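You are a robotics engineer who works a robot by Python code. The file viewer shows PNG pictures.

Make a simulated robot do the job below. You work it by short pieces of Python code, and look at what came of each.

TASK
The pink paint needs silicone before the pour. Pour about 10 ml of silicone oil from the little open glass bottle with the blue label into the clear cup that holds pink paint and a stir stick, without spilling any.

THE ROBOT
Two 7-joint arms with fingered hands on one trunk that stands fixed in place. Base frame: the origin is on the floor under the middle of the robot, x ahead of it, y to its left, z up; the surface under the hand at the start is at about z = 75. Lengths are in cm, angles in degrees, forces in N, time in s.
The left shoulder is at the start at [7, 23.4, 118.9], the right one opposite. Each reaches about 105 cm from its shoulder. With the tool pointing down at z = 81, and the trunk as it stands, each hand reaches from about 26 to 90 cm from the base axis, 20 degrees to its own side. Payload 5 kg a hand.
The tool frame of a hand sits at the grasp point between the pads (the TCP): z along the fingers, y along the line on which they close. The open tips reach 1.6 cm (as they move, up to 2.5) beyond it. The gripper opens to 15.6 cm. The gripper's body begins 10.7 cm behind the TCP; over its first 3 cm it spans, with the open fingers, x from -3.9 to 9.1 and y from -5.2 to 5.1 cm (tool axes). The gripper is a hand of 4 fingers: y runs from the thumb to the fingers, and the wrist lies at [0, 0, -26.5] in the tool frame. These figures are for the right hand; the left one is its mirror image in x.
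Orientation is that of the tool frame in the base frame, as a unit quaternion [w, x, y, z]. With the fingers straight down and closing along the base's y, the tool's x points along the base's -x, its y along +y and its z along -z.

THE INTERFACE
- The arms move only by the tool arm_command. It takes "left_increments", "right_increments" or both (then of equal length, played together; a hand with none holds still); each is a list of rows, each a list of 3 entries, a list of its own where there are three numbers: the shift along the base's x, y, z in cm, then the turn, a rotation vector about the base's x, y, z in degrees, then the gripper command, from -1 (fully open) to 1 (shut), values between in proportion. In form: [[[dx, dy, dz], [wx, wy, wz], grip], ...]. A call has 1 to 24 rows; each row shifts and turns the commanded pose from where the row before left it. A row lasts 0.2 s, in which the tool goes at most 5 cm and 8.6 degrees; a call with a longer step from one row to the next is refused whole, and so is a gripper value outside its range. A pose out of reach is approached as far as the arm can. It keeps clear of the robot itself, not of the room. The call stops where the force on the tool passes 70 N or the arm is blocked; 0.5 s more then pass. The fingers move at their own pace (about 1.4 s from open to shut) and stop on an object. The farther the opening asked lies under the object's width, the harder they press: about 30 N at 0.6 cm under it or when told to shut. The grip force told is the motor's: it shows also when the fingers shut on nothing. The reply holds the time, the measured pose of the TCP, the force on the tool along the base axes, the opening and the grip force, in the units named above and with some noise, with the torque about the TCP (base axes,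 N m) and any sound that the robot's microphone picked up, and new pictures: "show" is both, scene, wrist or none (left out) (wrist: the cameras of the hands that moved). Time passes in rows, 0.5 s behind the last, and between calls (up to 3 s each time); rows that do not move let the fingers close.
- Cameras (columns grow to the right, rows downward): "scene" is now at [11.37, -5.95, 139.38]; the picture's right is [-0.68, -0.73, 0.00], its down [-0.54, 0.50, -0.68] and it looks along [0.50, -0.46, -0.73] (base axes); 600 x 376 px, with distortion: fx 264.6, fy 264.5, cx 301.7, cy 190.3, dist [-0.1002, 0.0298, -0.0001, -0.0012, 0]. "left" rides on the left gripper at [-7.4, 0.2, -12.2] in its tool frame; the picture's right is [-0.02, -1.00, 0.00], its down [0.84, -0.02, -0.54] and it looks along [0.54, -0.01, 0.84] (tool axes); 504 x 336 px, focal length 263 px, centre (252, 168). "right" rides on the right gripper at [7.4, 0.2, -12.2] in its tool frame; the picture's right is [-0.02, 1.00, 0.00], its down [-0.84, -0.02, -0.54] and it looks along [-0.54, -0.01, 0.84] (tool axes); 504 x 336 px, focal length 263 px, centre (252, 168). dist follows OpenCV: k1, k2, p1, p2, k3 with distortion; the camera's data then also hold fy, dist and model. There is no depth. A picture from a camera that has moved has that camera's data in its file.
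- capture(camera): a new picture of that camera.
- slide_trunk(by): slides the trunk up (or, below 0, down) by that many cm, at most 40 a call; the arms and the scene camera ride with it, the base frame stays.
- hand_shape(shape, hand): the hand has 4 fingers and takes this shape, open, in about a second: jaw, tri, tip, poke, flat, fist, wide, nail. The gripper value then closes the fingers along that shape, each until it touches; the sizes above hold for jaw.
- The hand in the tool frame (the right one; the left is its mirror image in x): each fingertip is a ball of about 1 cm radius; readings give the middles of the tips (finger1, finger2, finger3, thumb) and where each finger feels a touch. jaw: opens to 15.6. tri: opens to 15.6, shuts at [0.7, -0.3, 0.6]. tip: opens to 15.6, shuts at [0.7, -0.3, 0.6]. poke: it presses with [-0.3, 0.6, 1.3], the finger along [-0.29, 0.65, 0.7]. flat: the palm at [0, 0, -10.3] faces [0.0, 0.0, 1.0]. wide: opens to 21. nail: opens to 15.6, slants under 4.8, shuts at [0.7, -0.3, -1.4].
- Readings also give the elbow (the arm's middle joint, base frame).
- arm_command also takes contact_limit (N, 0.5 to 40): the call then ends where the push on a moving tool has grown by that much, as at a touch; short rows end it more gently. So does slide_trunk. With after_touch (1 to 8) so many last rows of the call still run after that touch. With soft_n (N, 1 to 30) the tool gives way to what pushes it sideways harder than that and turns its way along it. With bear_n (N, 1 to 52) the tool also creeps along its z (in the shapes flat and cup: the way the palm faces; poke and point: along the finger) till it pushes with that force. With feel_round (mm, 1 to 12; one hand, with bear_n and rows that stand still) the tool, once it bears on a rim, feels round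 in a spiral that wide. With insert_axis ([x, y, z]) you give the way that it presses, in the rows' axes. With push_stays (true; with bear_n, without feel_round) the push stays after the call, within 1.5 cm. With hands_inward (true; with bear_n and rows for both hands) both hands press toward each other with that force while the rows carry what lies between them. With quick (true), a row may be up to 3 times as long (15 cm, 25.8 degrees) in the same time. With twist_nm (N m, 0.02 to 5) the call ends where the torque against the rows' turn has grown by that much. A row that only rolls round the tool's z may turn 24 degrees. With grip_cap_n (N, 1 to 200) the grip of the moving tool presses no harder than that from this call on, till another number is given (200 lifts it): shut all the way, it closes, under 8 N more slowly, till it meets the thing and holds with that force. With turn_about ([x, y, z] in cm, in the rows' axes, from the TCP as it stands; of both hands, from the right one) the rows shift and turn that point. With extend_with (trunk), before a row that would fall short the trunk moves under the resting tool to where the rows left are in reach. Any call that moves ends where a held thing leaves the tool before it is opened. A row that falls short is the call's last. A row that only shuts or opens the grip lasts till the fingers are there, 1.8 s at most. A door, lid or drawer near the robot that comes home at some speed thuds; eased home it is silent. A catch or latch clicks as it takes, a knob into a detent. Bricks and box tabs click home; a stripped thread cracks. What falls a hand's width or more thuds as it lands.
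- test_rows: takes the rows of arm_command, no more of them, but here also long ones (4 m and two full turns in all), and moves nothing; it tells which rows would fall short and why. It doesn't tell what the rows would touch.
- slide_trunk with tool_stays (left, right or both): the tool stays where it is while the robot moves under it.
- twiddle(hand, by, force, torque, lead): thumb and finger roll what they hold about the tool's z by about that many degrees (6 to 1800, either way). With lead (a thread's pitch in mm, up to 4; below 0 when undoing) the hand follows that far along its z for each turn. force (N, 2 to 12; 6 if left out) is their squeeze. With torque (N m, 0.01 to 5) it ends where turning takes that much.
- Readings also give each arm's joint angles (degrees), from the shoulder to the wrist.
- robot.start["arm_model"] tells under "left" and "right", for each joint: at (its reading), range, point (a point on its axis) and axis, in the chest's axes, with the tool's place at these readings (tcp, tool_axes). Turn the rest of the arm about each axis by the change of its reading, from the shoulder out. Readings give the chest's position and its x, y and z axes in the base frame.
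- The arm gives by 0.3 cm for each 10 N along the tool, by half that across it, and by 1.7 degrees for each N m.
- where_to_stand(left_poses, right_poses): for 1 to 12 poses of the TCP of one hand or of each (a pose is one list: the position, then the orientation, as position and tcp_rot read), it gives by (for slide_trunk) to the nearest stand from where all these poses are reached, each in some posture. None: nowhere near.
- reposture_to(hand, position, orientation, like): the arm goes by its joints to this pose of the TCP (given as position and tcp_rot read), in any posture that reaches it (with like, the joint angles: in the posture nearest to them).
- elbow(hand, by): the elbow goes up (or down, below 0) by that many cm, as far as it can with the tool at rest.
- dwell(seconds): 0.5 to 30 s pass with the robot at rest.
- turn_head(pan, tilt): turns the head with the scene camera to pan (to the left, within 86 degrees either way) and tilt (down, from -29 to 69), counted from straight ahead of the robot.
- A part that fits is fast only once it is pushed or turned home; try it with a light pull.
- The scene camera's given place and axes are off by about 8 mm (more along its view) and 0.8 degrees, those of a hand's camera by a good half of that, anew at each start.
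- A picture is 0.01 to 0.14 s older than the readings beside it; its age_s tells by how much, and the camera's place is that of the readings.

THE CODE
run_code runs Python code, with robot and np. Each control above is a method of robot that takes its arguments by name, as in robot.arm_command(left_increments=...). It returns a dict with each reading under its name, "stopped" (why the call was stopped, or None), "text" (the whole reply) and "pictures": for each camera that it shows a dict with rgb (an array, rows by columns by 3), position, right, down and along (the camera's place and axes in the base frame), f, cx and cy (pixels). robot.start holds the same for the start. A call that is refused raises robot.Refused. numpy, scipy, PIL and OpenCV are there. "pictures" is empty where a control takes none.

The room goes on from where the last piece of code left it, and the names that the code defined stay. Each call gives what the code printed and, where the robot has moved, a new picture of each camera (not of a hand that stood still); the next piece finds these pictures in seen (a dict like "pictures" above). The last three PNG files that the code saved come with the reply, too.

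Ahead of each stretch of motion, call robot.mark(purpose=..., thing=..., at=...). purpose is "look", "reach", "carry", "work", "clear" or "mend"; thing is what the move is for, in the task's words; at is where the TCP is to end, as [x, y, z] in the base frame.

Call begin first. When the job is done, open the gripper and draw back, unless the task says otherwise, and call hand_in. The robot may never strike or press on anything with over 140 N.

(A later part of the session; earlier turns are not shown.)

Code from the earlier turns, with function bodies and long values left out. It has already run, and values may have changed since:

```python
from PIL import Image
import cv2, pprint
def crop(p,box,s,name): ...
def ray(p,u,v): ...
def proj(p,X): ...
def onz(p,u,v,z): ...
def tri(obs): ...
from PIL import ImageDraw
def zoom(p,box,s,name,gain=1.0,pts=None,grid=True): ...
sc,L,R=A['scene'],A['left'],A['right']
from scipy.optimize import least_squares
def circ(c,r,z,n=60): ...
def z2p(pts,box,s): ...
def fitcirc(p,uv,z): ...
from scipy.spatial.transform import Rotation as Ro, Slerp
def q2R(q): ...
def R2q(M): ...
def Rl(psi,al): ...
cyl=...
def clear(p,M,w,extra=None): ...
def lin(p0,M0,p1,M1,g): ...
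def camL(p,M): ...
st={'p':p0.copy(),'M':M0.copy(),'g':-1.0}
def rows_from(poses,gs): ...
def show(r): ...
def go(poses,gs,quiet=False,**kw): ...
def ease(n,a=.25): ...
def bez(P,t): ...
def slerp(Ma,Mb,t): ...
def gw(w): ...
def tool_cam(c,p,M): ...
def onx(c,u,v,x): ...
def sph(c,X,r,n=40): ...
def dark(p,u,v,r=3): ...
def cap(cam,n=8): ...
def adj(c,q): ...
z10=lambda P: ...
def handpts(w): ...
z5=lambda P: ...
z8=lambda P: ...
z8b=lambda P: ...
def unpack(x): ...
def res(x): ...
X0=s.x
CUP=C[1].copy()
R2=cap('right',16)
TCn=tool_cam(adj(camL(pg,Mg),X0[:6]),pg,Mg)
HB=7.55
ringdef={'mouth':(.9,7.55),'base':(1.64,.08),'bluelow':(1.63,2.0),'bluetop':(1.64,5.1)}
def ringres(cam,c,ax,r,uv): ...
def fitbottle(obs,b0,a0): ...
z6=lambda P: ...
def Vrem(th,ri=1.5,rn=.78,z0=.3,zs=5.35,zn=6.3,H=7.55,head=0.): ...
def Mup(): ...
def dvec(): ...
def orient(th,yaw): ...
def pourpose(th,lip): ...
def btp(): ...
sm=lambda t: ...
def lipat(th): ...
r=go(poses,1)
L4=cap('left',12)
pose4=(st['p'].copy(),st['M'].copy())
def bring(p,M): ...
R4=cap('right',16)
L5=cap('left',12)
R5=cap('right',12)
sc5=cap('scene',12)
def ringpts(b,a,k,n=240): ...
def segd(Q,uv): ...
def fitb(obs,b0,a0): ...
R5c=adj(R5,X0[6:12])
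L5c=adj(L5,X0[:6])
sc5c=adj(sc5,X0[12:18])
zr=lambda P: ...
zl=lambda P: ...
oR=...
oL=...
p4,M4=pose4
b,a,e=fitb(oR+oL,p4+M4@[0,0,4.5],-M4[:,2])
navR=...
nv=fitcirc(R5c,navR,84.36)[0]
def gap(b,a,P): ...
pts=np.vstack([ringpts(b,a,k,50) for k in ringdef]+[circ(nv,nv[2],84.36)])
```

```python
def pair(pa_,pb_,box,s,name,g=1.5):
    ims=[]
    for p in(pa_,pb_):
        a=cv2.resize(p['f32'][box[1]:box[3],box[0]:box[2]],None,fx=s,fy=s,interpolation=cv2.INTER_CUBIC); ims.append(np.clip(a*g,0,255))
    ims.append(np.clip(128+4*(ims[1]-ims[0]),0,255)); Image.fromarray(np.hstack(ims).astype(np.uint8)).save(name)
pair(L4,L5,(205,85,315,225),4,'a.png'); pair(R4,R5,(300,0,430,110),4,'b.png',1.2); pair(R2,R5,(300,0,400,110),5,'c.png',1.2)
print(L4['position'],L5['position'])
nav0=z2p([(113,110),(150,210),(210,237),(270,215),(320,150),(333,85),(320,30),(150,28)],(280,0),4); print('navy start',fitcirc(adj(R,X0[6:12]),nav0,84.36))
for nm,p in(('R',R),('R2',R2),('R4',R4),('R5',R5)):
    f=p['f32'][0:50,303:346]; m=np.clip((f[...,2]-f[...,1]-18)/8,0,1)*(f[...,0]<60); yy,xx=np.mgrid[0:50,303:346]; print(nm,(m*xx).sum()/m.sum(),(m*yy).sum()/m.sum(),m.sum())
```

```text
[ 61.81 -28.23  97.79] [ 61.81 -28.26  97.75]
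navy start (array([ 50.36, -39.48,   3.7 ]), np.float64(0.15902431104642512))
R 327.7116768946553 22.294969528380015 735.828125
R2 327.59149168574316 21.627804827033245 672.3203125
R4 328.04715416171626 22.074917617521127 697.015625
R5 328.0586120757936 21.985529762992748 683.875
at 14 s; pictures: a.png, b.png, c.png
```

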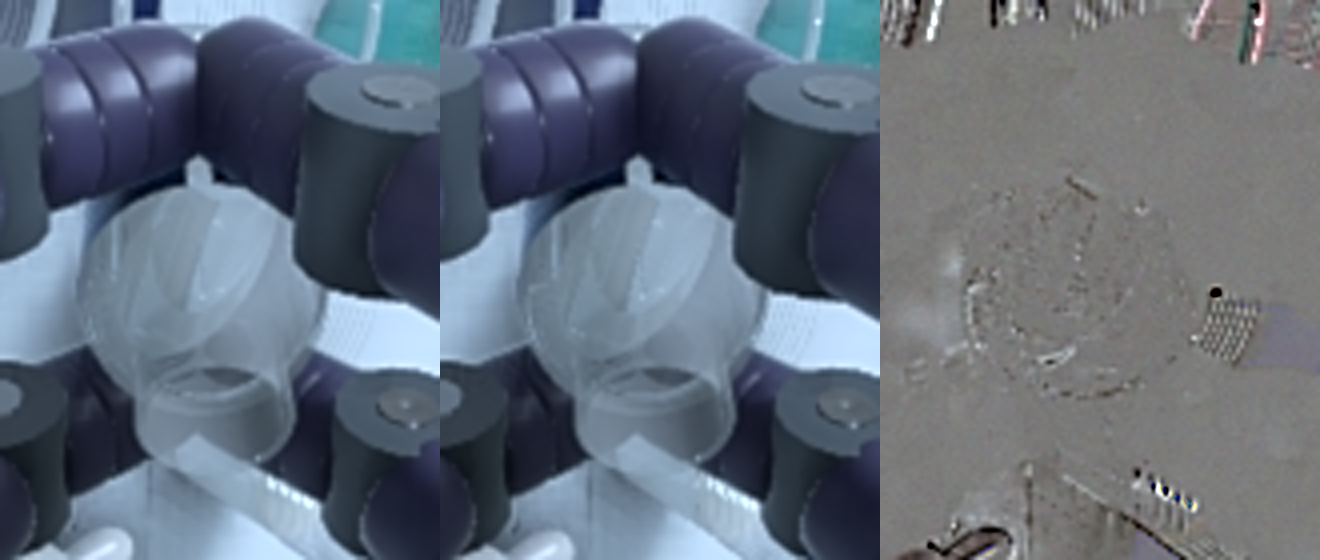

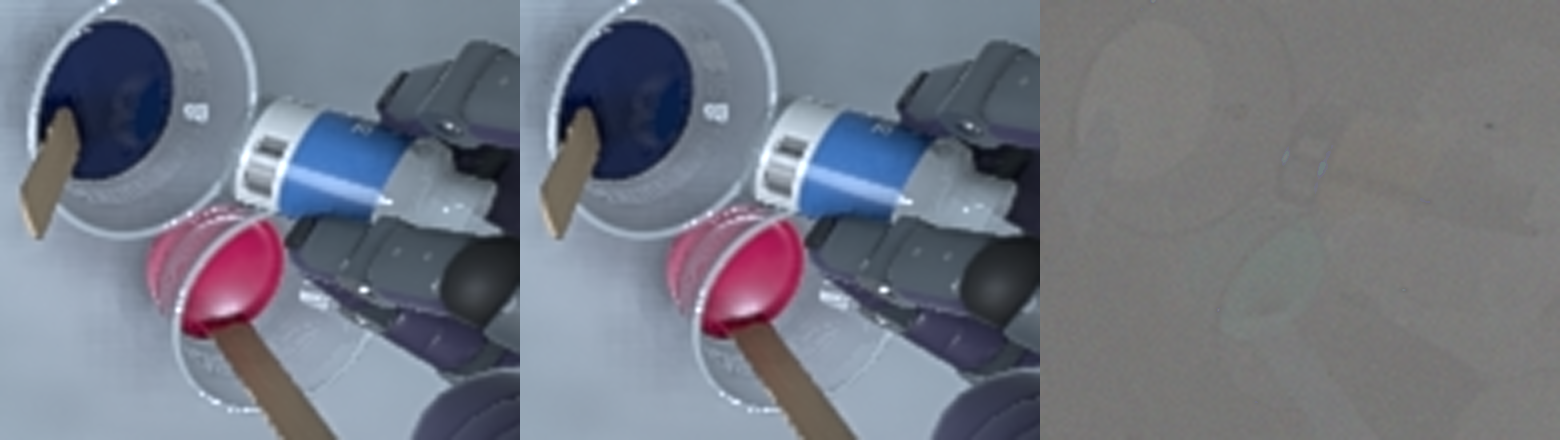

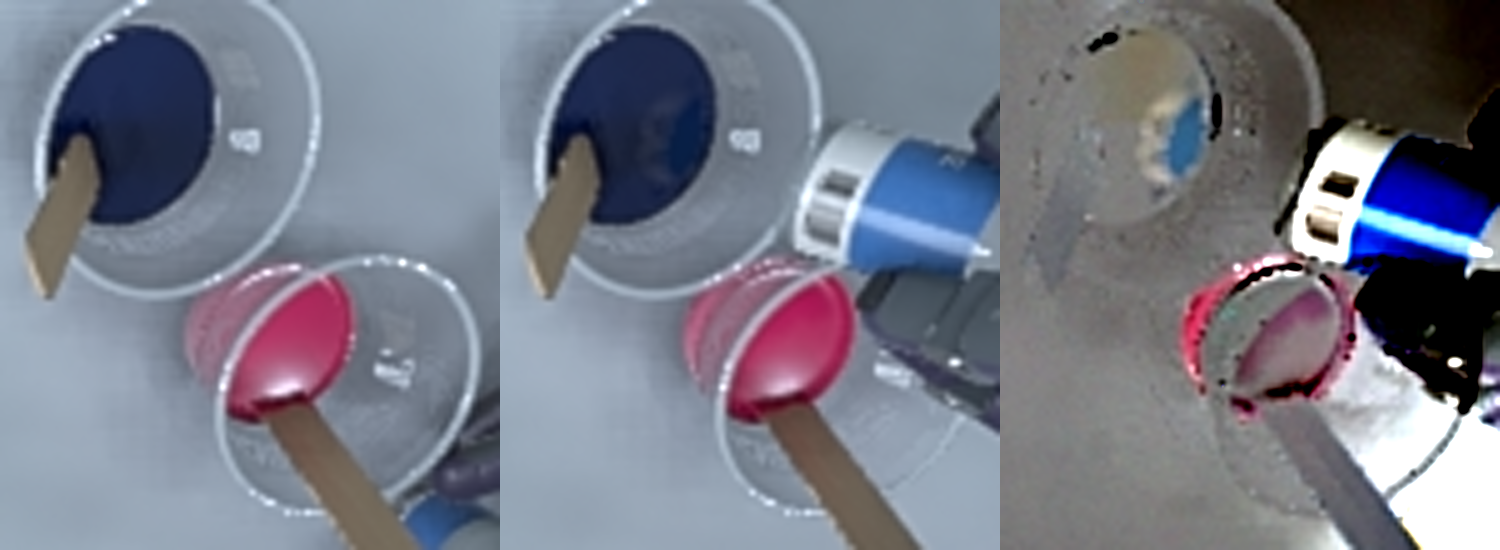

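```python
ringdef['white']=(1.63,.55)
oR[2]=(R5c,'white',oR[2][2])
oL.append((L5c,'shoulder',zl([(172,470),(180,540),(205,605),(738,500),(722,570)]))); ringdef['shoulder']=(1.6,5.35)
b,a,e=fitb(oR+oL,b,a); print('world',b,a,e,'tilt',np.degrees(np.arccos(a[2])),'tool',M4.T@(b-p4),M4.T@a)
print('gap',gap(b,a,circ(nv,nv[2],84.36,360)).min())
def rin(z,ri=1.5,rn=.78,zs=5.35,zn=6.3):
    t=np.clip((z-zs)/(zn-zs),0,1); return rn+(ri-rn)*np.sqrt(1-t**2)*.5+(ri-rn)*(1-t)*.5
def vol_at(b,a,zl_):
    z=np.linspace(.3,7.55,500); rr=rin(z); s_=max(1e-4,np.sqrt(1-a[2]**2)); u=np.clip((b[2]+z*a[2]-zl_)/s_/rr,-1,1)
    return np.trapezoid(rr**2*(np.arccos(u)-u*np.sqrt(1-u*u)),z)
from scipy.optimize import brentq
def oilcurve(b,a,V):
    zl_=brentq(lambda z:vol_at(b,a,z)-V,b[2]-3,b[2]+9)
    e1=np.cross(a,[0,0,1.]);e1/=np.linalg.norm(e1);dn=np.cross(a,e1); dn*=-np.sign(dn[2])
    z=np.linspace(.3,7.55,150);rr=rin(z);x=(b[2]+z*a[2]-zl_)/-dn[2]; k=np.abs(x)<rr; y=np.sqrt(rr[k]**2-x[k]**2)
    c=b+np.outer(z[k],a)+np.outer(x[k],dn); return np.vstack([c+np.outer(y,e1),c-np.outer(y,e1)])
def zoomc(p,box,s,name,gain,sets,off=0):
    a_=cv2.resize(p['f32'][box[1]:box[3],box[0]:box[2]],None,fx=s,fy=s,interpolation=cv2.INTER_CUBIC)
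    im=Image.fromarray(np.clip((a_-off)*gain,0,255).astype(np.uint8)); d=ImageDraw.Draw(im)
    for P,col in sets:
        for u,v in proj(p,P):
            x=(u-box[0]+.5)*s;y=(v-box[1]+.5)*s; d.ellipse([x-1,y-1,x+1,y+1],fill=col)
    im.save(name)
zoomc(L5c,(215,115,295,210),11,'a.png',4,[(oilcurve(b,a,V),c) for V,c in((30,'red'),(26,'yellow'),(22,'lime'))],55)
zoomc(L5c,(215,115,295,210),11,'b.png',4,[],55)
zoomc(R5c,(345,10,435,75),13,'c.png',1.5,[(np.vstack([ringpts(b,a,k,50) for k in ringdef]),'lime'),(oilcurve(b,a,30),'red')],20)
```

```text
world [ 51.32 -36.06  85.25] [0.21 0.68 0.7 ] 1.062838272314889 tilt 45.6546341363862 tool [-0.44  0.16  4.66] [ 0.06 -0.04 -1.  ]
gap 0.5147132487970111
at 14 s; pictures: a.png, b.png, c.png
```

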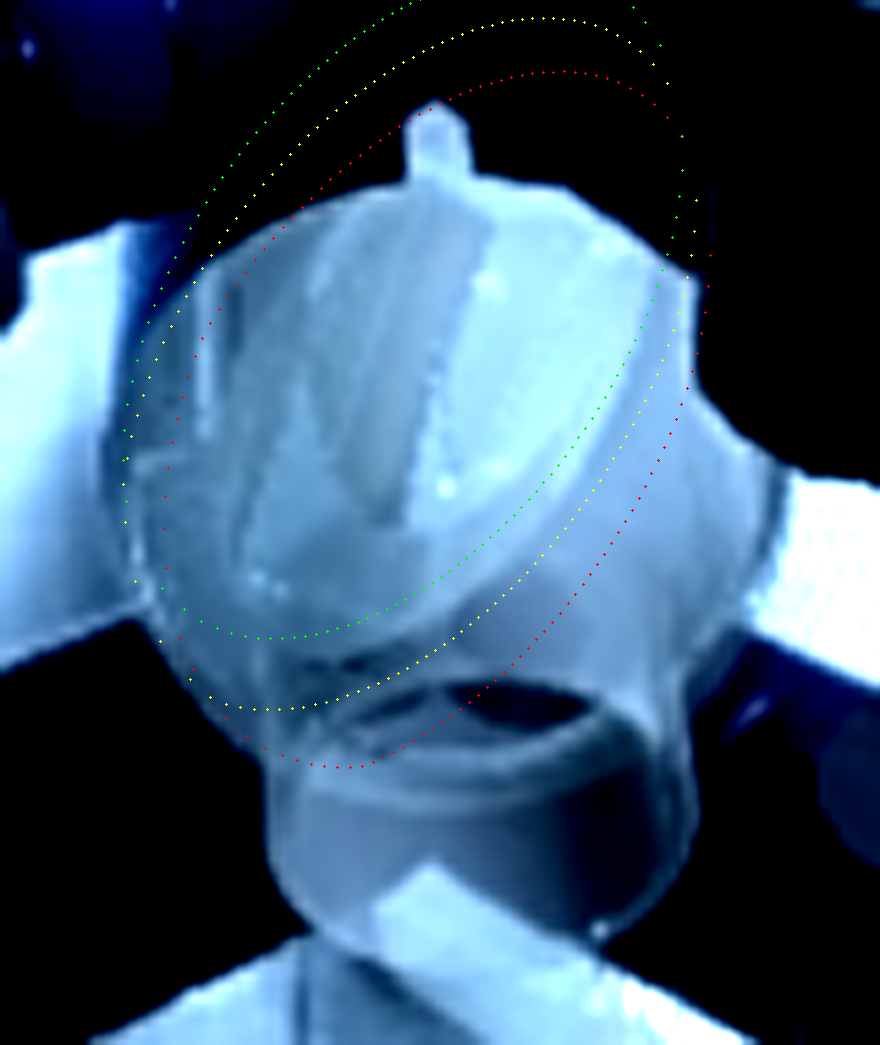

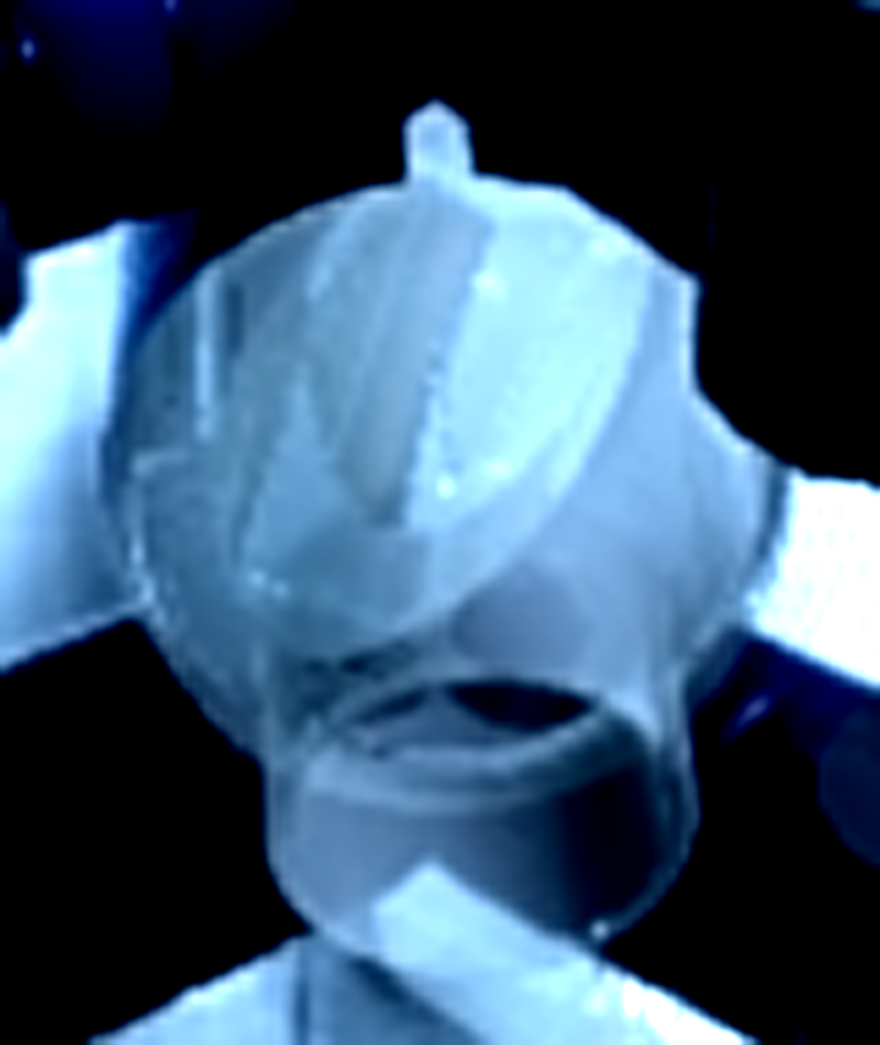

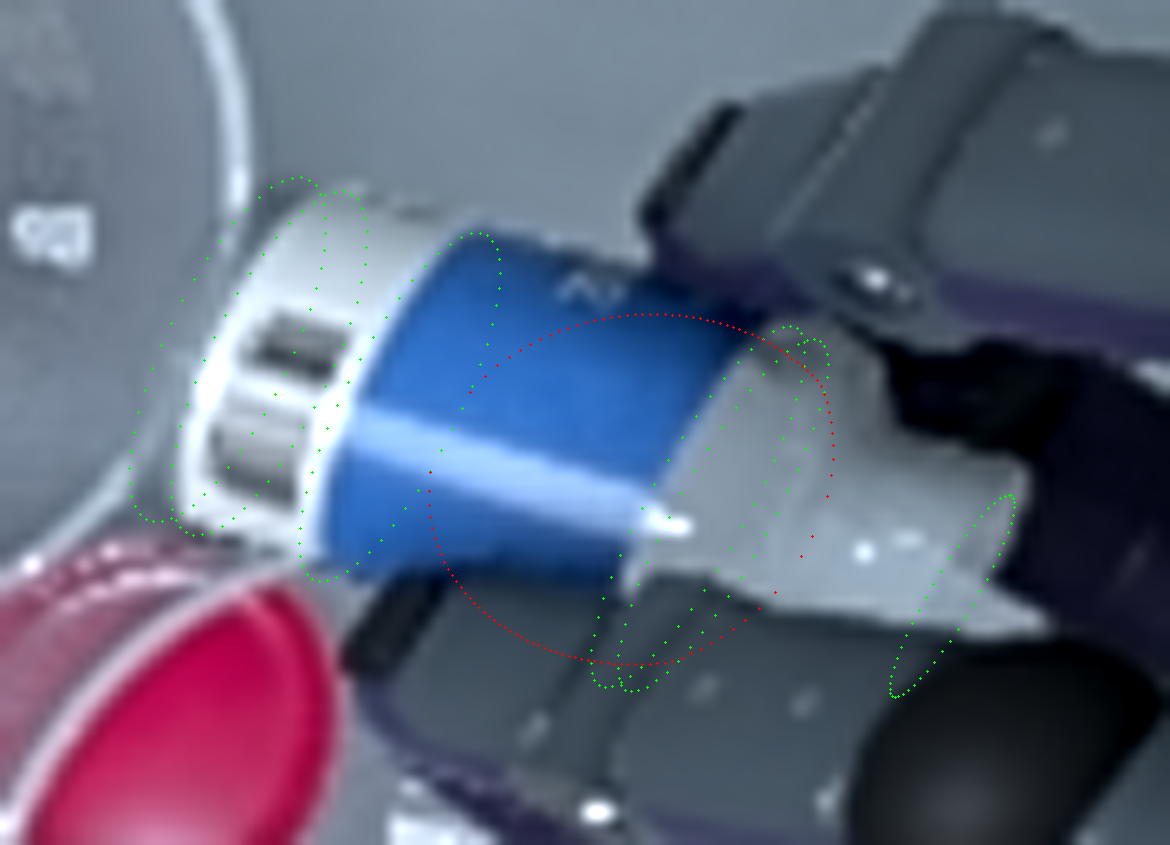

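```python
zo=z2p([(650,270),(625,360),(590,440),(545,510),(490,570),(430,615),(370,643),(310,650),(265,632),(238,585),(235,520),(255,420),(290,320),(330,240)],(215,115),11)
def oilres(x,cam,b,a,uv):
    ri,h=x; zl_=(b+a*h)[2]; P=np.array([onz(cam,u,v,zl_) for u,v in uv]); hh=(P-b)@a
    return np.linalg.norm(P-b-np.outer(hh,a),axis=1)-ri
s=least_squares(oilres,[1.35,4.3],args=(L5c,b,a,zo)); print(s.x,s.fun)
s=least_squares(oilres,[1.35,4.3],args=(L5c,b,a,zo[:10])); print(s.x,s.fun)
pair(sc,sc5,(200,170,300,260),5,'a.png',1.5)
pair(R,R5,(340,60,460,160),4,'b.png',1.3)
zoom(L5,(0,0,504,336),2,'c.png',1.7,grid=False)
```

```text
[1.06 4.33] [ 0.11  0.04  0.02  0.01 -0.   -0.01 -0.01 -0.   -0.01 -0.04 -0.08 -0.09
 -0.02  0.09]
[1.12 4.24] [ 0.07  0.01  0.01  0.01  0.01  0.   -0.   -0.01 -0.03 -0.07]
at 14 s; pictures: a.png, b.png, c.png
```

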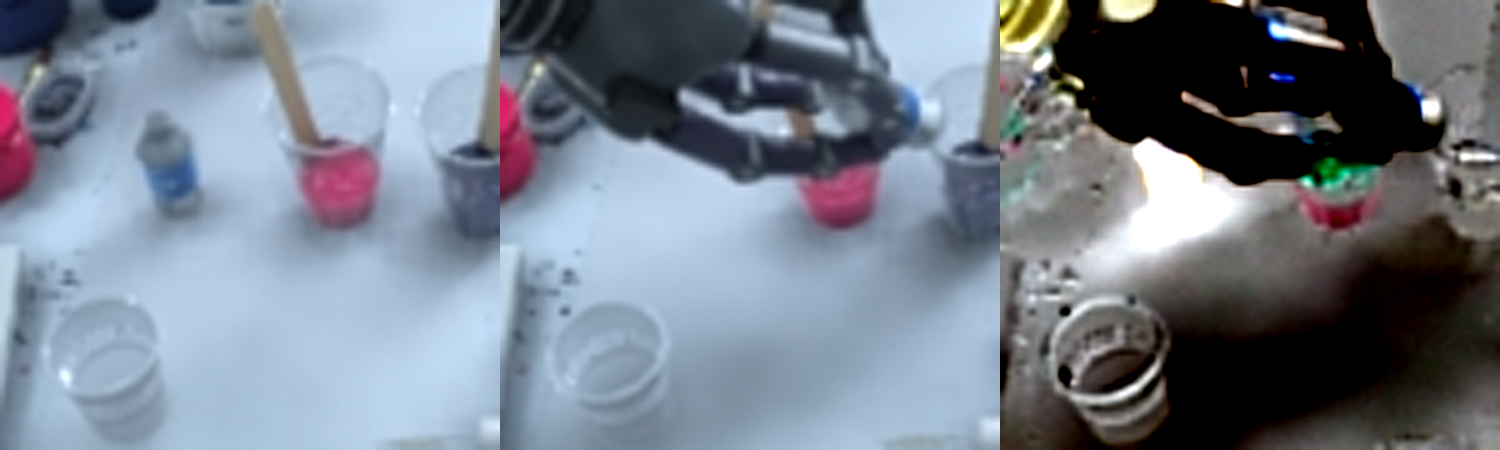

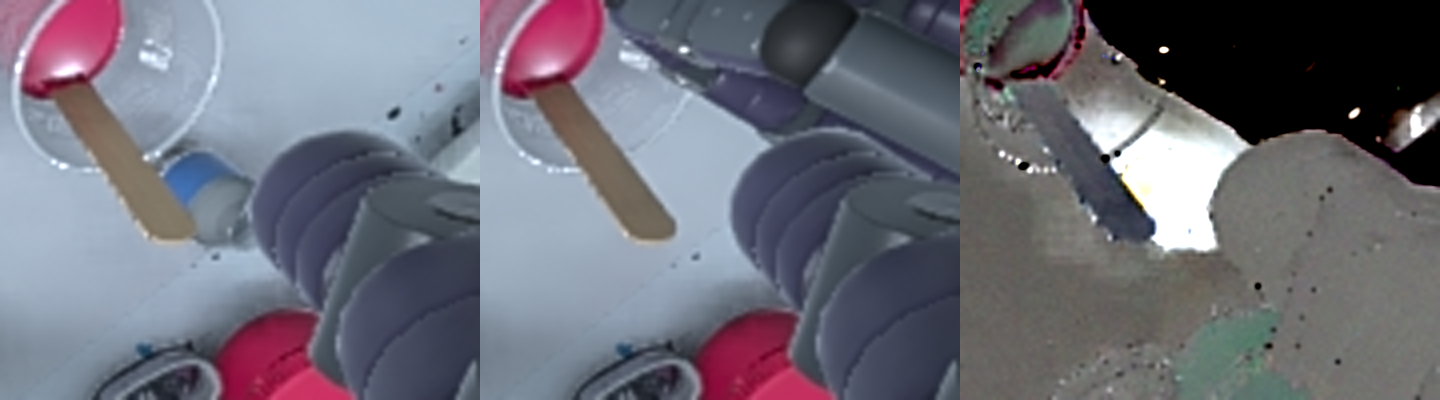

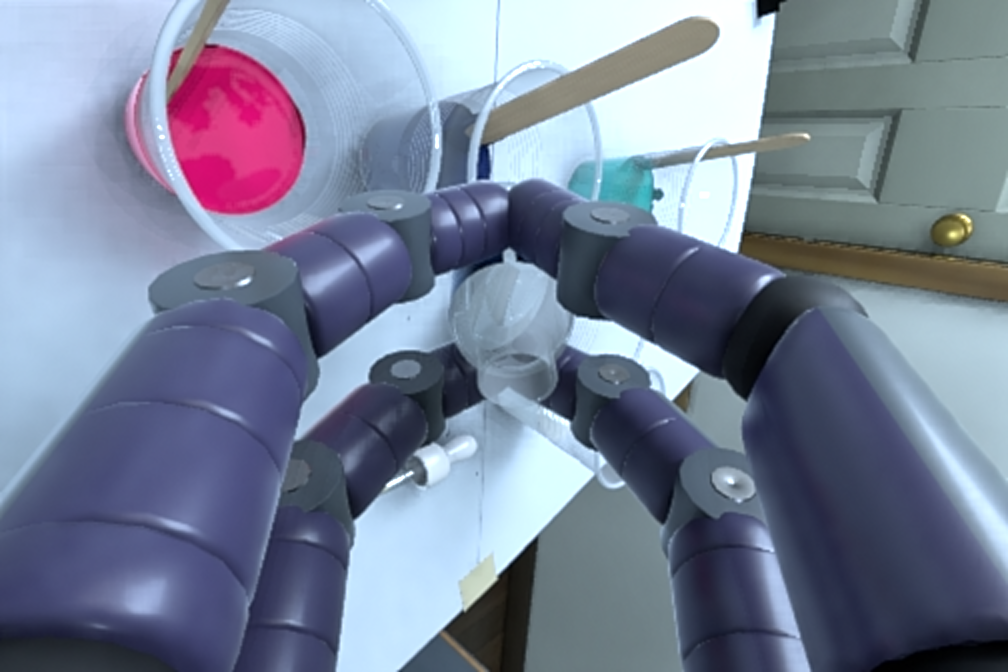

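```python
q=p4+np.array([0,.3,.55])
robot.mark(purpose='mend',thing='little glass bottle of silicone oil',at=list(map(float,q)))
r=go([(p4+(q-p4)*t,M4) for t in ease(4,.4)],1)
L6=cap('left',8);R6=cap('right',8)
pair(L5,L6,(205,85,315,225),4,'a.png'); pair(R5,R6,(330,0,440,90),4,'b.png',1.2)
```

```text
t: 15.4
left_position: [52.07, -32.47, 88.99]
left_tcp_rot: [-0.033, 0.277, 0.873, -0.401]
left_ft_force: [0.3, -0.8, -0.2]
left_ft_torque: [-0.02, -0.01, -0.03]
left_width: 0.0
left_grip_force: 11.8
left_shape: jaw
left_fingertips: [[-2.25, 0.72, 0.59], [2.17, 0.58, 0.61], [2.25, -0.68, 0.57], [-2.23, -0.45, 0.6]]
left_joint angles: [62.6, 3.4, -73.1, 65.1, -79.5, 65.8, -76.8]
left_elbow: [38.78, 22.48, 103.2]
left joints allow a turn about the tool's z of: [90.0, -250.0]
trunk travel left (down, up): [-57.5, 36.5]
chest position: [0.05, 0.0, 118.86]
at 16 s; pictures: scene, left, a.png, b.png
```

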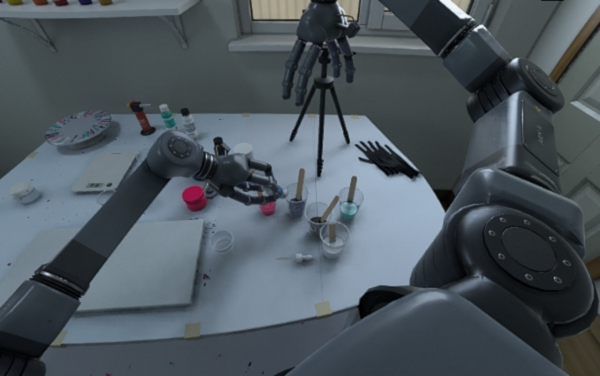

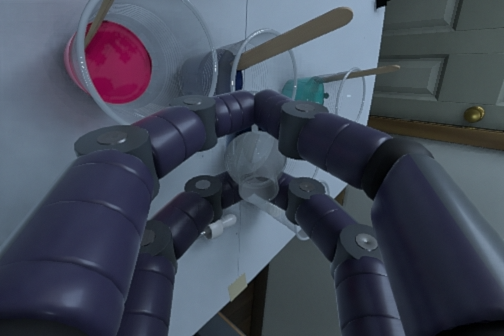

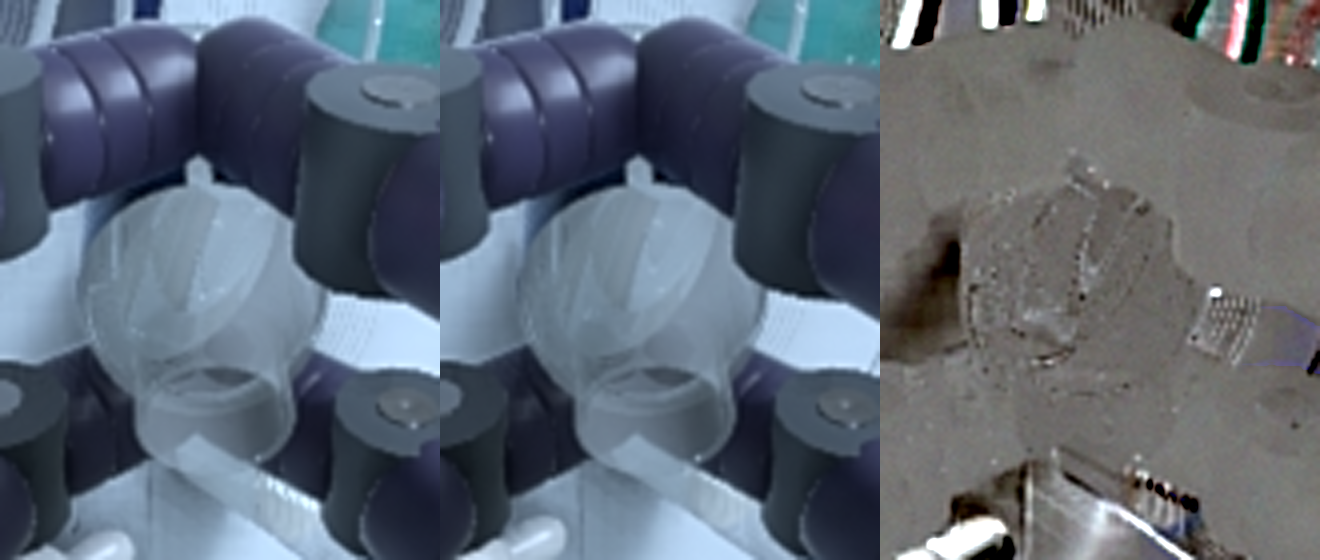

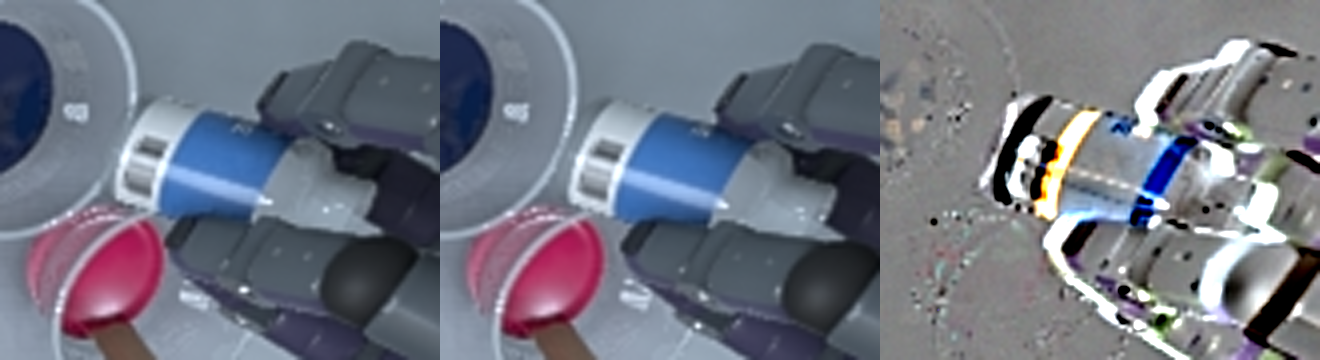

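```python
bT=np.array([-.45,.05,4.67]); axT=np.array([.07,-.02,-1]); axT/=np.linalg.norm(axT)
cyl['table']=(60,-20,99,75.1); cyl['navy']=(50.45,-39.48,3.85,84.45); cyl['pinkcup']=(*CUP,3.85,84.45)
cyl['canvas']=(62,-3,12,76.5); cyl['canvas2']=(52,2,7.5,76.5); cyl['canvas3']=(65,-13,3,76.5); cyl['dropper']=(36,-30,4,77.2); cyl['black']=(40,-38.9,3.85,84.45)
def btp(): return np.array([[*(bT+axT*h),r] for h,r in[(1.64,1.64),(3,1.64),(4.6,1.7),(6.9,.95)]]+[[*q,.05] for q in ringpts(bT,axT,'base',16)])
def upright(M):
    a=M@axT; v=np.cross(a,[0,0,1]); return Ro.from_rotvec(v/np.linalg.norm(v)*np.arccos(a[2])).as_matrix()@M
SITE=np.array([48.5,-25.5,75.1]); PSI=-42
Mv=upright(Rl(PSI,90)); pv=SITE-Mv@bT
pa,Ma=st['p'].copy(),st['M'].copy(); ba=pa+Ma@bT
ts=ease(20,.3); poses=[]
for t in ts:
    M=slerp(Ma,Mv,sm((t-.05)/.8)); bb=bez([ba,ba+[-1.8,5,2.5],SITE+[0,-.5,9],SITE+[0,0,3.5],SITE],t); poses.append((bb-M@bT,M))
    print(poses[-1][0],clear(*poses[-1],0,btp()))
rows=rows_from(poses,[1]*20); print(max(np.linalg.norm(r[1]) for r in rows),max(np.linalg.norm(r[0]) for r in rows))
ALP=13; Mh=Rl(PSI,ALP); HG=1.2+2.2*np.cos(np.radians(ALP)); ph=SITE+[0,0,HG]-.27*Mh[:,2]
sw=[(pv+(ph-pv)*t,slerp(Mv,Mh,t)) for t in np.linspace(0,1,7)]
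for p,M in sw: print('swing',p,clear(p,M,5))
print(robot.test_rows(left_increments=rows)['text'])
PP=poses[3::4]+sw[1:]
print(robot.test_rows(left_increments=rows_from(PP,[1]*len(PP)))['text'])
```

```text
[ 52.14 -32.35  89.07] {'pinkcup': 1.1, 'navy': 1.1, 'stick': 3.0}
[ 52.02 -31.99  89.23] {'pinkcup': 1.2, 'navy': 1.4, 'stick': 3.3}
[ 51.82 -31.4   89.44] {'pinkcup': 1.4, 'navy': 1.9, 'stick': 3.7}
[ 51.54 -30.61  89.64] {'pinkcup': 1.7, 'navy': 2.5}
[ 51.21 -29.67  89.79] {'pinkcup': 2.0, 'navy': 3.2}
[ 50.82 -28.67  89.8 ] {'pinkcup': 2.5, 'navy': 3.8}
[ 50.42 -27.75  89.6 ] {'pinkcup': 2.8}
[ 50.04 -27.02  89.19] {'pinkcup': 3.3}
[ 49.69 -26.48  88.56] {'pinkcup': 3.9}
[ 49.36 -26.11  87.75] {}
[ 49.07 -25.88  86.76] {}
[ 48.82 -25.74  85.64] {}
[ 48.63 -25.66  84.44] {}
[ 48.5  -25.59  83.21] {'water': 3.7, 'table': 3.4}
[ 48.45 -25.5   82.1 ] {'water': 3.2, 'table': 2.3}
[ 48.44 -25.43  81.22] {'water': 2.8, 'table': 1.4}
[ 48.44 -25.4   80.57] {'water': 2.5, 'table': 0.8, 'stick': 3.9}
[ 48.44 -25.39  80.13] {'water': 2.3, 'table': 0.3, 'stick': 3.7}
[ 48.44 -25.39  79.87] {'water': 2.2, 'table': 0.1, 'stick': 3.6}
[ 48.44 -25.39  79.79] {'water': 2.2, 'table': 0.0, 'stick': 3.6}
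6.377721987495023 1.2396754034032391
swing [ 48.44 -25.39  79.79] {'water': 0.5, 'navy': 3.8, 'table': 2.9, 'stick': 3.6}
swing [ 48.42 -25.38  79.58] {'water': 0.2, 'table': 2.5, 'dropper': 3.8}
swing [ 48.39 -25.36  79.36] {'water': -0.0, 'table': 1.8, 'dropper': 3.1}
swing [ 48.37 -25.35  79.15] {'water': -0.0, 'table': 1.2, 'dropper': 2.5}
swing [ 48.35 -25.34  78.93] {'water': 0.2, 'table': 0.7, 'dropper': 2.0}
swing [ 48.33 -25.33  78.72] {'water': 0.0, 'table': 0.4, 'dropper': 1.2}
swing [ 48.3  -25.32  78.5 ] {'water': -0.0, 'table': 0.1, 'dropper': 0.4}
every row is in reach
left fingertips at the last pose, as now bent (base frame): [[50.5, -26.3, 79.1], [47.2, -23.4, 79.4], [46.3, -24.4, 79.4], [49.8, -27.3, 79.1]]
left hand would fall short: row 10, 11 (row 10: joint 5 at its end (1 is at the shoulder); short by 0.1 cm and 3.0 degrees; another posture of the arm reaches the last pose; with extend_with the robot looks for a place from which the rows are in reach)
left fingertips at the last pose, as now bent (base frame): [[49.6, -25.5, 80.6], [48.8, -24.9, 76.3], [47.9, -25.9, 76.3], [48.8, -26.4, 80.7]]
at 16 s; pictures: scene
```

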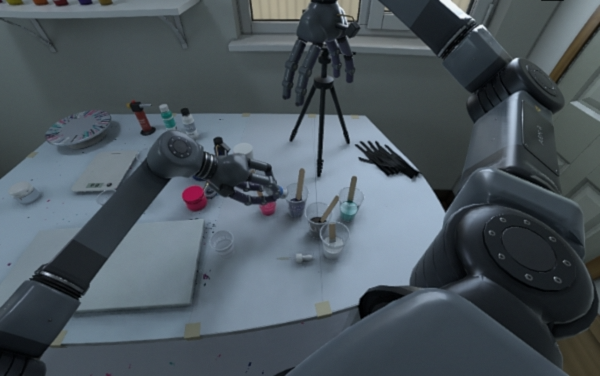

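```python
import itertools
def tr(PP):
    t=robot.test_rows(left_increments=rows_from(PP,[1]*len(PP)))['text'].split('\n')[0]; return t[:125]
def mincl(PP,w,extra=None,skip=('table',)):
    o={}
    for p,M in PP:
        for k,v in clear(p,M,w,extra).items():
            if k not in skip: o[k]=min(o.get(k,9),v)
    return {k:v for k,v in o.items() if v<2.5}
def plan(site,psi,alp):
    S_=np.array([*site,75.1]); Mv=upright(Rl(psi,90)); pv=S_-Mv@bT
    Mh=Rl(psi,alp); hg=1.2+2.2*np.cos(np.radians(alp)); ph=S_+[0,0,hg]-.27*Mh[:,2]
    sw=[(pv+(ph-pv)*t,slerp(Mv,Mh,t)) for t in np.linspace(0,1,7)]
    return sw
for site,psi in[((46.5,-27),-45),((46,-26.5),-55),((45,-25),-62),((44,-24),-70),((47.5,-27),-30),((49,-27),-20),((52,-26),-10),((63,-25.5),-85),((62,-24),-90)]:
    sw=plan(site,psi,14)
    print(site,psi,mincl(sw,4.8),tr([(sw[0][0]+[0,0,10],slerp(Ma,sw[0][1],.7)),sw[0],sw[2],sw[4],sw[6]]))
```

```text
(46.5, -27) -45 {'water': 2.2, 'dropper': -1.2, 'black': 2.2} left hand would fall short: row 5 (row 5: joint 5 at its end (1 is at the shoulder); short by 0.3 cm and 18.0 degrees; anothe
(46, -26.5) -55 {'water': 1.3, 'dropper': -0.5, 'black': 2.4} every row is in reach
(45, -25) -62 {'water': 0.8, 'dropper': 0.4} every row is in reach
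(44, -24) -70 {'water': 0.6, 'dropper': 1.6} every row is in reach
(47.5, -27) -30 {'navy': 2.1, 'dropper': -1.0} left hand would fall short: row 5 (row 5: joint 2, 5 at its end (1 is at the shoulder); short by 0.1 cm and 6.0 degrees; anot
(49, -27) -20 {'water': 2.2, 'navy': 1.2, 'dropper': -0.5} every row is in reach
(52, -26) -10 {'water': 0.5, 'pinkcup': -1.2, 'stick': 2.3, 'dropper': 0.0} every row is in reach
(63, -25.5) -85 {'pinkjar': 1.6, 'pinkcup': -0.0, 'stick': 0.7, 'water': 0.4, 'canvas': 0.7, 'canvas3': 0.7} left hand would fall short: row 2, 5 (row 2: the arm would meet the robot's body; short by 3.7 cm and 7.0 degrees; another po
(62, -24) -90 {'pinkjar': 2.0, 'water': -0.6, 'pinkcup': 2.0, 'stick': -0.1, 'canvas3': 0.5, 'canvas': 0.7} left hand would fall short: row 5 (row 5: joint 7 at its end (1 is at the shoulder); short by 0.1 cm and 8.0 degrees; another
at 16 s; pictures: scene
```

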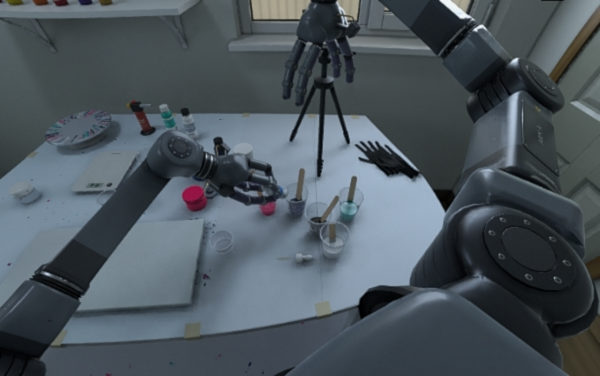

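```python
zoom(L6,(50,80,400,270),3,'a.png',1.7)
for u,v,x in[(192,101.5,-3.4),(111,137.5,-3.5),(202.5,184,1.0),(148,237,.9),(305,107,-3.4),(306,186,1.0),(366,241,.9)]: print(onx(TCn,u,v,x))
# refit the bottle with both stills
print(Ma.T@(b-p4),Ma.T@a)
def hold_pose(psi,th,lip):
    h=np.array([np.cos(np.radians(psi)),np.sin(np.radians(psi)),0]); Z=np.array([0,0,1.]); t=np.radians(th)
    aw=Z*np.cos(t)-h*np.sin(t); dw=-(Z*np.sin(t)+h*np.cos(t))   # bottle axis, and the low side of its mouth
    dt=np.array([0,1.,0]); dt-=axT*(dt@axT); dt/=np.linalg.norm(dt)
    M=np.c_[aw,dw,np.cross(aw,dw)]@np.c_[axT,dt,np.cross(axT,dt)].T
    return np.array(lip)-M@(bT+axT*HB+dt*.8),M
for psi in(-100,-90,-80,-65):
    h=np.array([np.cos(np.radians(psi)),np.sin(np.radians(psi)),0]); lf=np.cross([0,0,1],h); print('--',psi); PP=[]
    for th in(60,70,80,86):
        lip=np.r_[CUP,90.2+max(0,75-th)*.05]+.5*h-1.0*lf
        p,M=hold_pose(psi,th,lip); PP.append((p,M)); print(th,p,clear(p,M,0,btp()),proj(camL(p,M),[*CUP,78.2]).round(),M.T@[0,0,-1])
    print(tr(PP))
```

```text
[-3.4   2.62 -1.71]
[-3.5   4.31 -5.22]
[ 1.   2.6 -1.4]
[ 0.9   4.15 -5.02]
[-3.4  -1.92 -2.08]
[ 1.   -2.67 -1.43]
[ 0.9  -4.37 -5.09]
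[-0.44  0.16  4.66] [ 0.06 -0.04 -1.  ]
-- -100
60 [ 55.33 -36.67  90.18] {'pinkcup': 2.4, 'navy': 2.0, 'stick': -0.0, 'navystick': 2.1} [[ 48. 111.]] [-0.03  0.88  0.48]
70 [ 55.31 -36.76  90.18] {'pinkcup': 1.6, 'navy': 2.7, 'stick': -0.2, 'navystick': 2.0} [[ 15. 129.]] [-0.02  0.95  0.32]
80 [ 55.31 -36.76  90.45] {'pinkcup': 0.7, 'navy': 2.7, 'stick': -0.4, 'navystick': 2.1} [[-22. 151.]] [-0.01  0.99  0.15]
86 [ 55.32 -36.72  90.76] {'pinkcup': 0.4, 'navy': 2.6, 'stick': -0.4, 'navystick': 2.2} [[-48. 167.]] [-0.    1.    0.05]
every row is in reach
-- -90
60 [ 55.89 -36.92  90.18] {'pinkcup': 2.4, 'navy': 2.4, 'stick': 0.2, 'navystick': 2.4} [[ 48. 111.]] [-0.03  0.88  0.48]
70 [ 55.89 -37.01  90.18] {'pinkcup': 1.6, 'navy': 2.8, 'stick': 0.1, 'navystick': 2.2} [[ 15. 129.]] [-0.02  0.95  0.32]
80 [ 55.89 -37.01  90.45] {'pinkcup': 0.7, 'navy': 2.4, 'stick': -0.1, 'navystick': 2.2} [[-22. 151.]] [-0.01  0.99  0.15]
86 [ 55.89 -36.97  90.76] {'pinkcup': 0.4, 'navy': 2.4, 'stick': -0.2, 'navystick': 2.3} [[-48. 167.]] [-0.    1.    0.05]
every row is in reach
-- -80
60 [ 56.49 -37.06  90.18] {'pinkcup': 2.4, 'navy': 3.0, 'stick': 0.3, 'navystick': 3.2} [[ 48. 111.]] [-0.03  0.88  0.48]
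70 [ 56.51 -37.15  90.18] {'pinkcup': 1.6, 'navy': 2.6, 'stick': 0.2, 'navystick': 3.1} [[ 15. 129.]] [-0.02  0.95  0.32]
80 [ 56.51 -37.15  90.45] {'pinkcup': 0.7, 'navy': 2.3, 'stick': 0.1, 'navystick': 3.0} [[-22. 151.]] [-0.01  0.99  0.15]
86 [ 56.5  -37.11  90.76] {'pinkcup': 0.4, 'navy': 2.3, 'stick': -0.0, 'navystick': 3.1} [[-48. 167.]] [-0.    1.    0.05]
every row is in reach
-- -65
60 [ 57.42 -37.08  90.18] {'pinkcup': 2.4, 'navy': 3.0, 'stick': 0.3} [[ 48. 111.]] [-0.03  0.88  0.48]
70 [ 57.46 -37.16  90.18] {'pinkcup': 1.6, 'navy': 2.5, 'stick': 0.2} [[ 15. 129.]] [-0.02  0.95  0.32]
80 [ 57.46 -37.16  90.45] {'pinkcup': 0.7, 'navy': 2.2, 'stick': 0.1} [[-22. 151.]] [-0.01  0.99  0.15]
86 [ 57.44 -37.13  90.76] {'pinkcup': 0.4, 'navy': 2.1, 'stick': 0.1} [[-48. 167.]] [-0.    1.    0.05]
every row is in reach
at 16 s; pictures: scene, a.png
```

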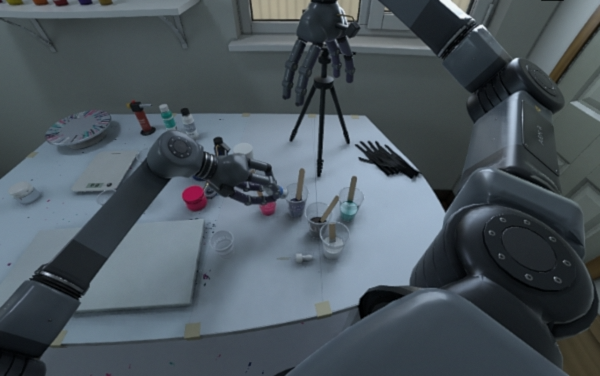

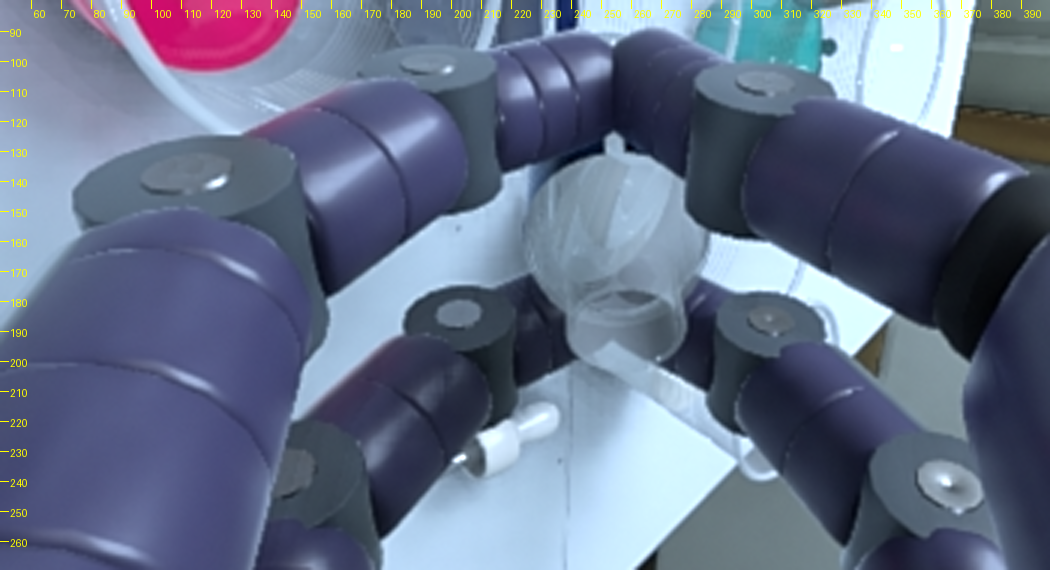

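```python
cams,zt,C,RZ,TP=unpack(X0); L6c=adj(L6,X0[:6]); R6c=adj(R6,X0[6:12])
zoom(L6,(60,0,160,110),9,'a.png',1.5)
eR1=z2p([(315,492),(375,590),(440,690),(500,775),(560,862)],(325,40),11); eR2=z2p([(415,452),(500,560),(590,675),(690,805)],(325,40),11)
eLa=z2p([(222,0),(218,330)],(310,0),8)+0; 
o=[('R',eR1,-1),('R',eR2,1),
('L2',z2p([(250,5),(235,170),(220,340)],(310,0),8),1),('L2',z2p([(372,5),(345,180),(318,350)],(310,0),8),-1),
('L1',z2p([(243,5),(235,140),(227,270)],(290,0),7),1),('L1',z2p([(297,5),(286,140),(274,270)],(290,0),7),-1),
('L',z2p([(830,612),(960,622),(1110,633)],(380,20),9),1),('L',z2p([(830,645),(960,660),(1110,680)],(380,20),9),-1),
('sc',z2p([(500,205),(550,350),(605,500)],(215,160),14),1),('sc',z2p([(558,175),(615,335),(672,490)],(215,160),14),-1)]
def stick(x,s,n=30):
    c0=np.array([x[0],x[1],78.]);c1=np.array([x[2],x[3],89.]);u=c1-c0;u/=np.linalg.norm(u)
    w=np.array([-np.sin(x[4]),np.cos(x[4]),0]);w-=u*(w@u);w/=np.linalg.norm(w)
    return c0+np.outer(np.linspace(-.2,1.2,n),c1-c0)+s*w*x[5]
def f(x):
    return np.concatenate([np.clip(segd(proj(cams[c],stick(x,s_)),uv)-{'L2':1.2,'L1':.9}.get(c,.3),0,None) for c,uv,s_ in o])
best=None
for sg in itertools.product([1,-1],repeat=4):
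    o_=[(c,uv,s_*dict(zip(['L2','L1','L','R'],sg)).get(c,1)) for c,uv,s_ in o]
    ff=lambda x:np.concatenate([segd(proj(cams[c],stick(x,s_)),uv) for c,uv,s_ in o_])
    s=least_squares(ff,[59,-33.1,61,-32.6,.25,.9])
    if best is None or s.cost<best.cost: best=s;bs=sg
xs=best.x; print(xs,np.degrees(xs[4]),np.sqrt(np.mean(best.fun**2)),bs)
top=tri([(cams['sc'],252,169.7),(cams['R'],383.5,119.5)]); print(top)
print(stick(xs,0,8))
zoom(L6c,(60,0,160,110),9,'b.png',1.5,pts=np.vstack([stick(xs,1),stick(xs,-1),circ(CUP,3.71,84.36),circ(CUP,2.55,77.99)]))
```

```text
[ 58.88 -33.08  61.1  -32.59   0.26   0.88] 14.987928616938337 0.37142644016428394 (-1, -1, -1, 1)
(array([ 61.16, -32.75,  90.05]), [array([-0.1, -0.1]), array([-0.1, -0.2])])
[[ 58.44 -33.18  75.8 ]
 [ 58.88 -33.08  78.  ]
 [ 59.33 -32.98  80.2 ]
 [ 59.77 -32.88  82.4 ]
 [ 60.22 -32.78  84.6 ]
 [ 60.66 -32.69  86.8 ]
 [ 61.1  -32.59  89.  ]
 [ 61.55 -32.49  91.2 ]]
at 16 s; pictures: a.png, b.png
```

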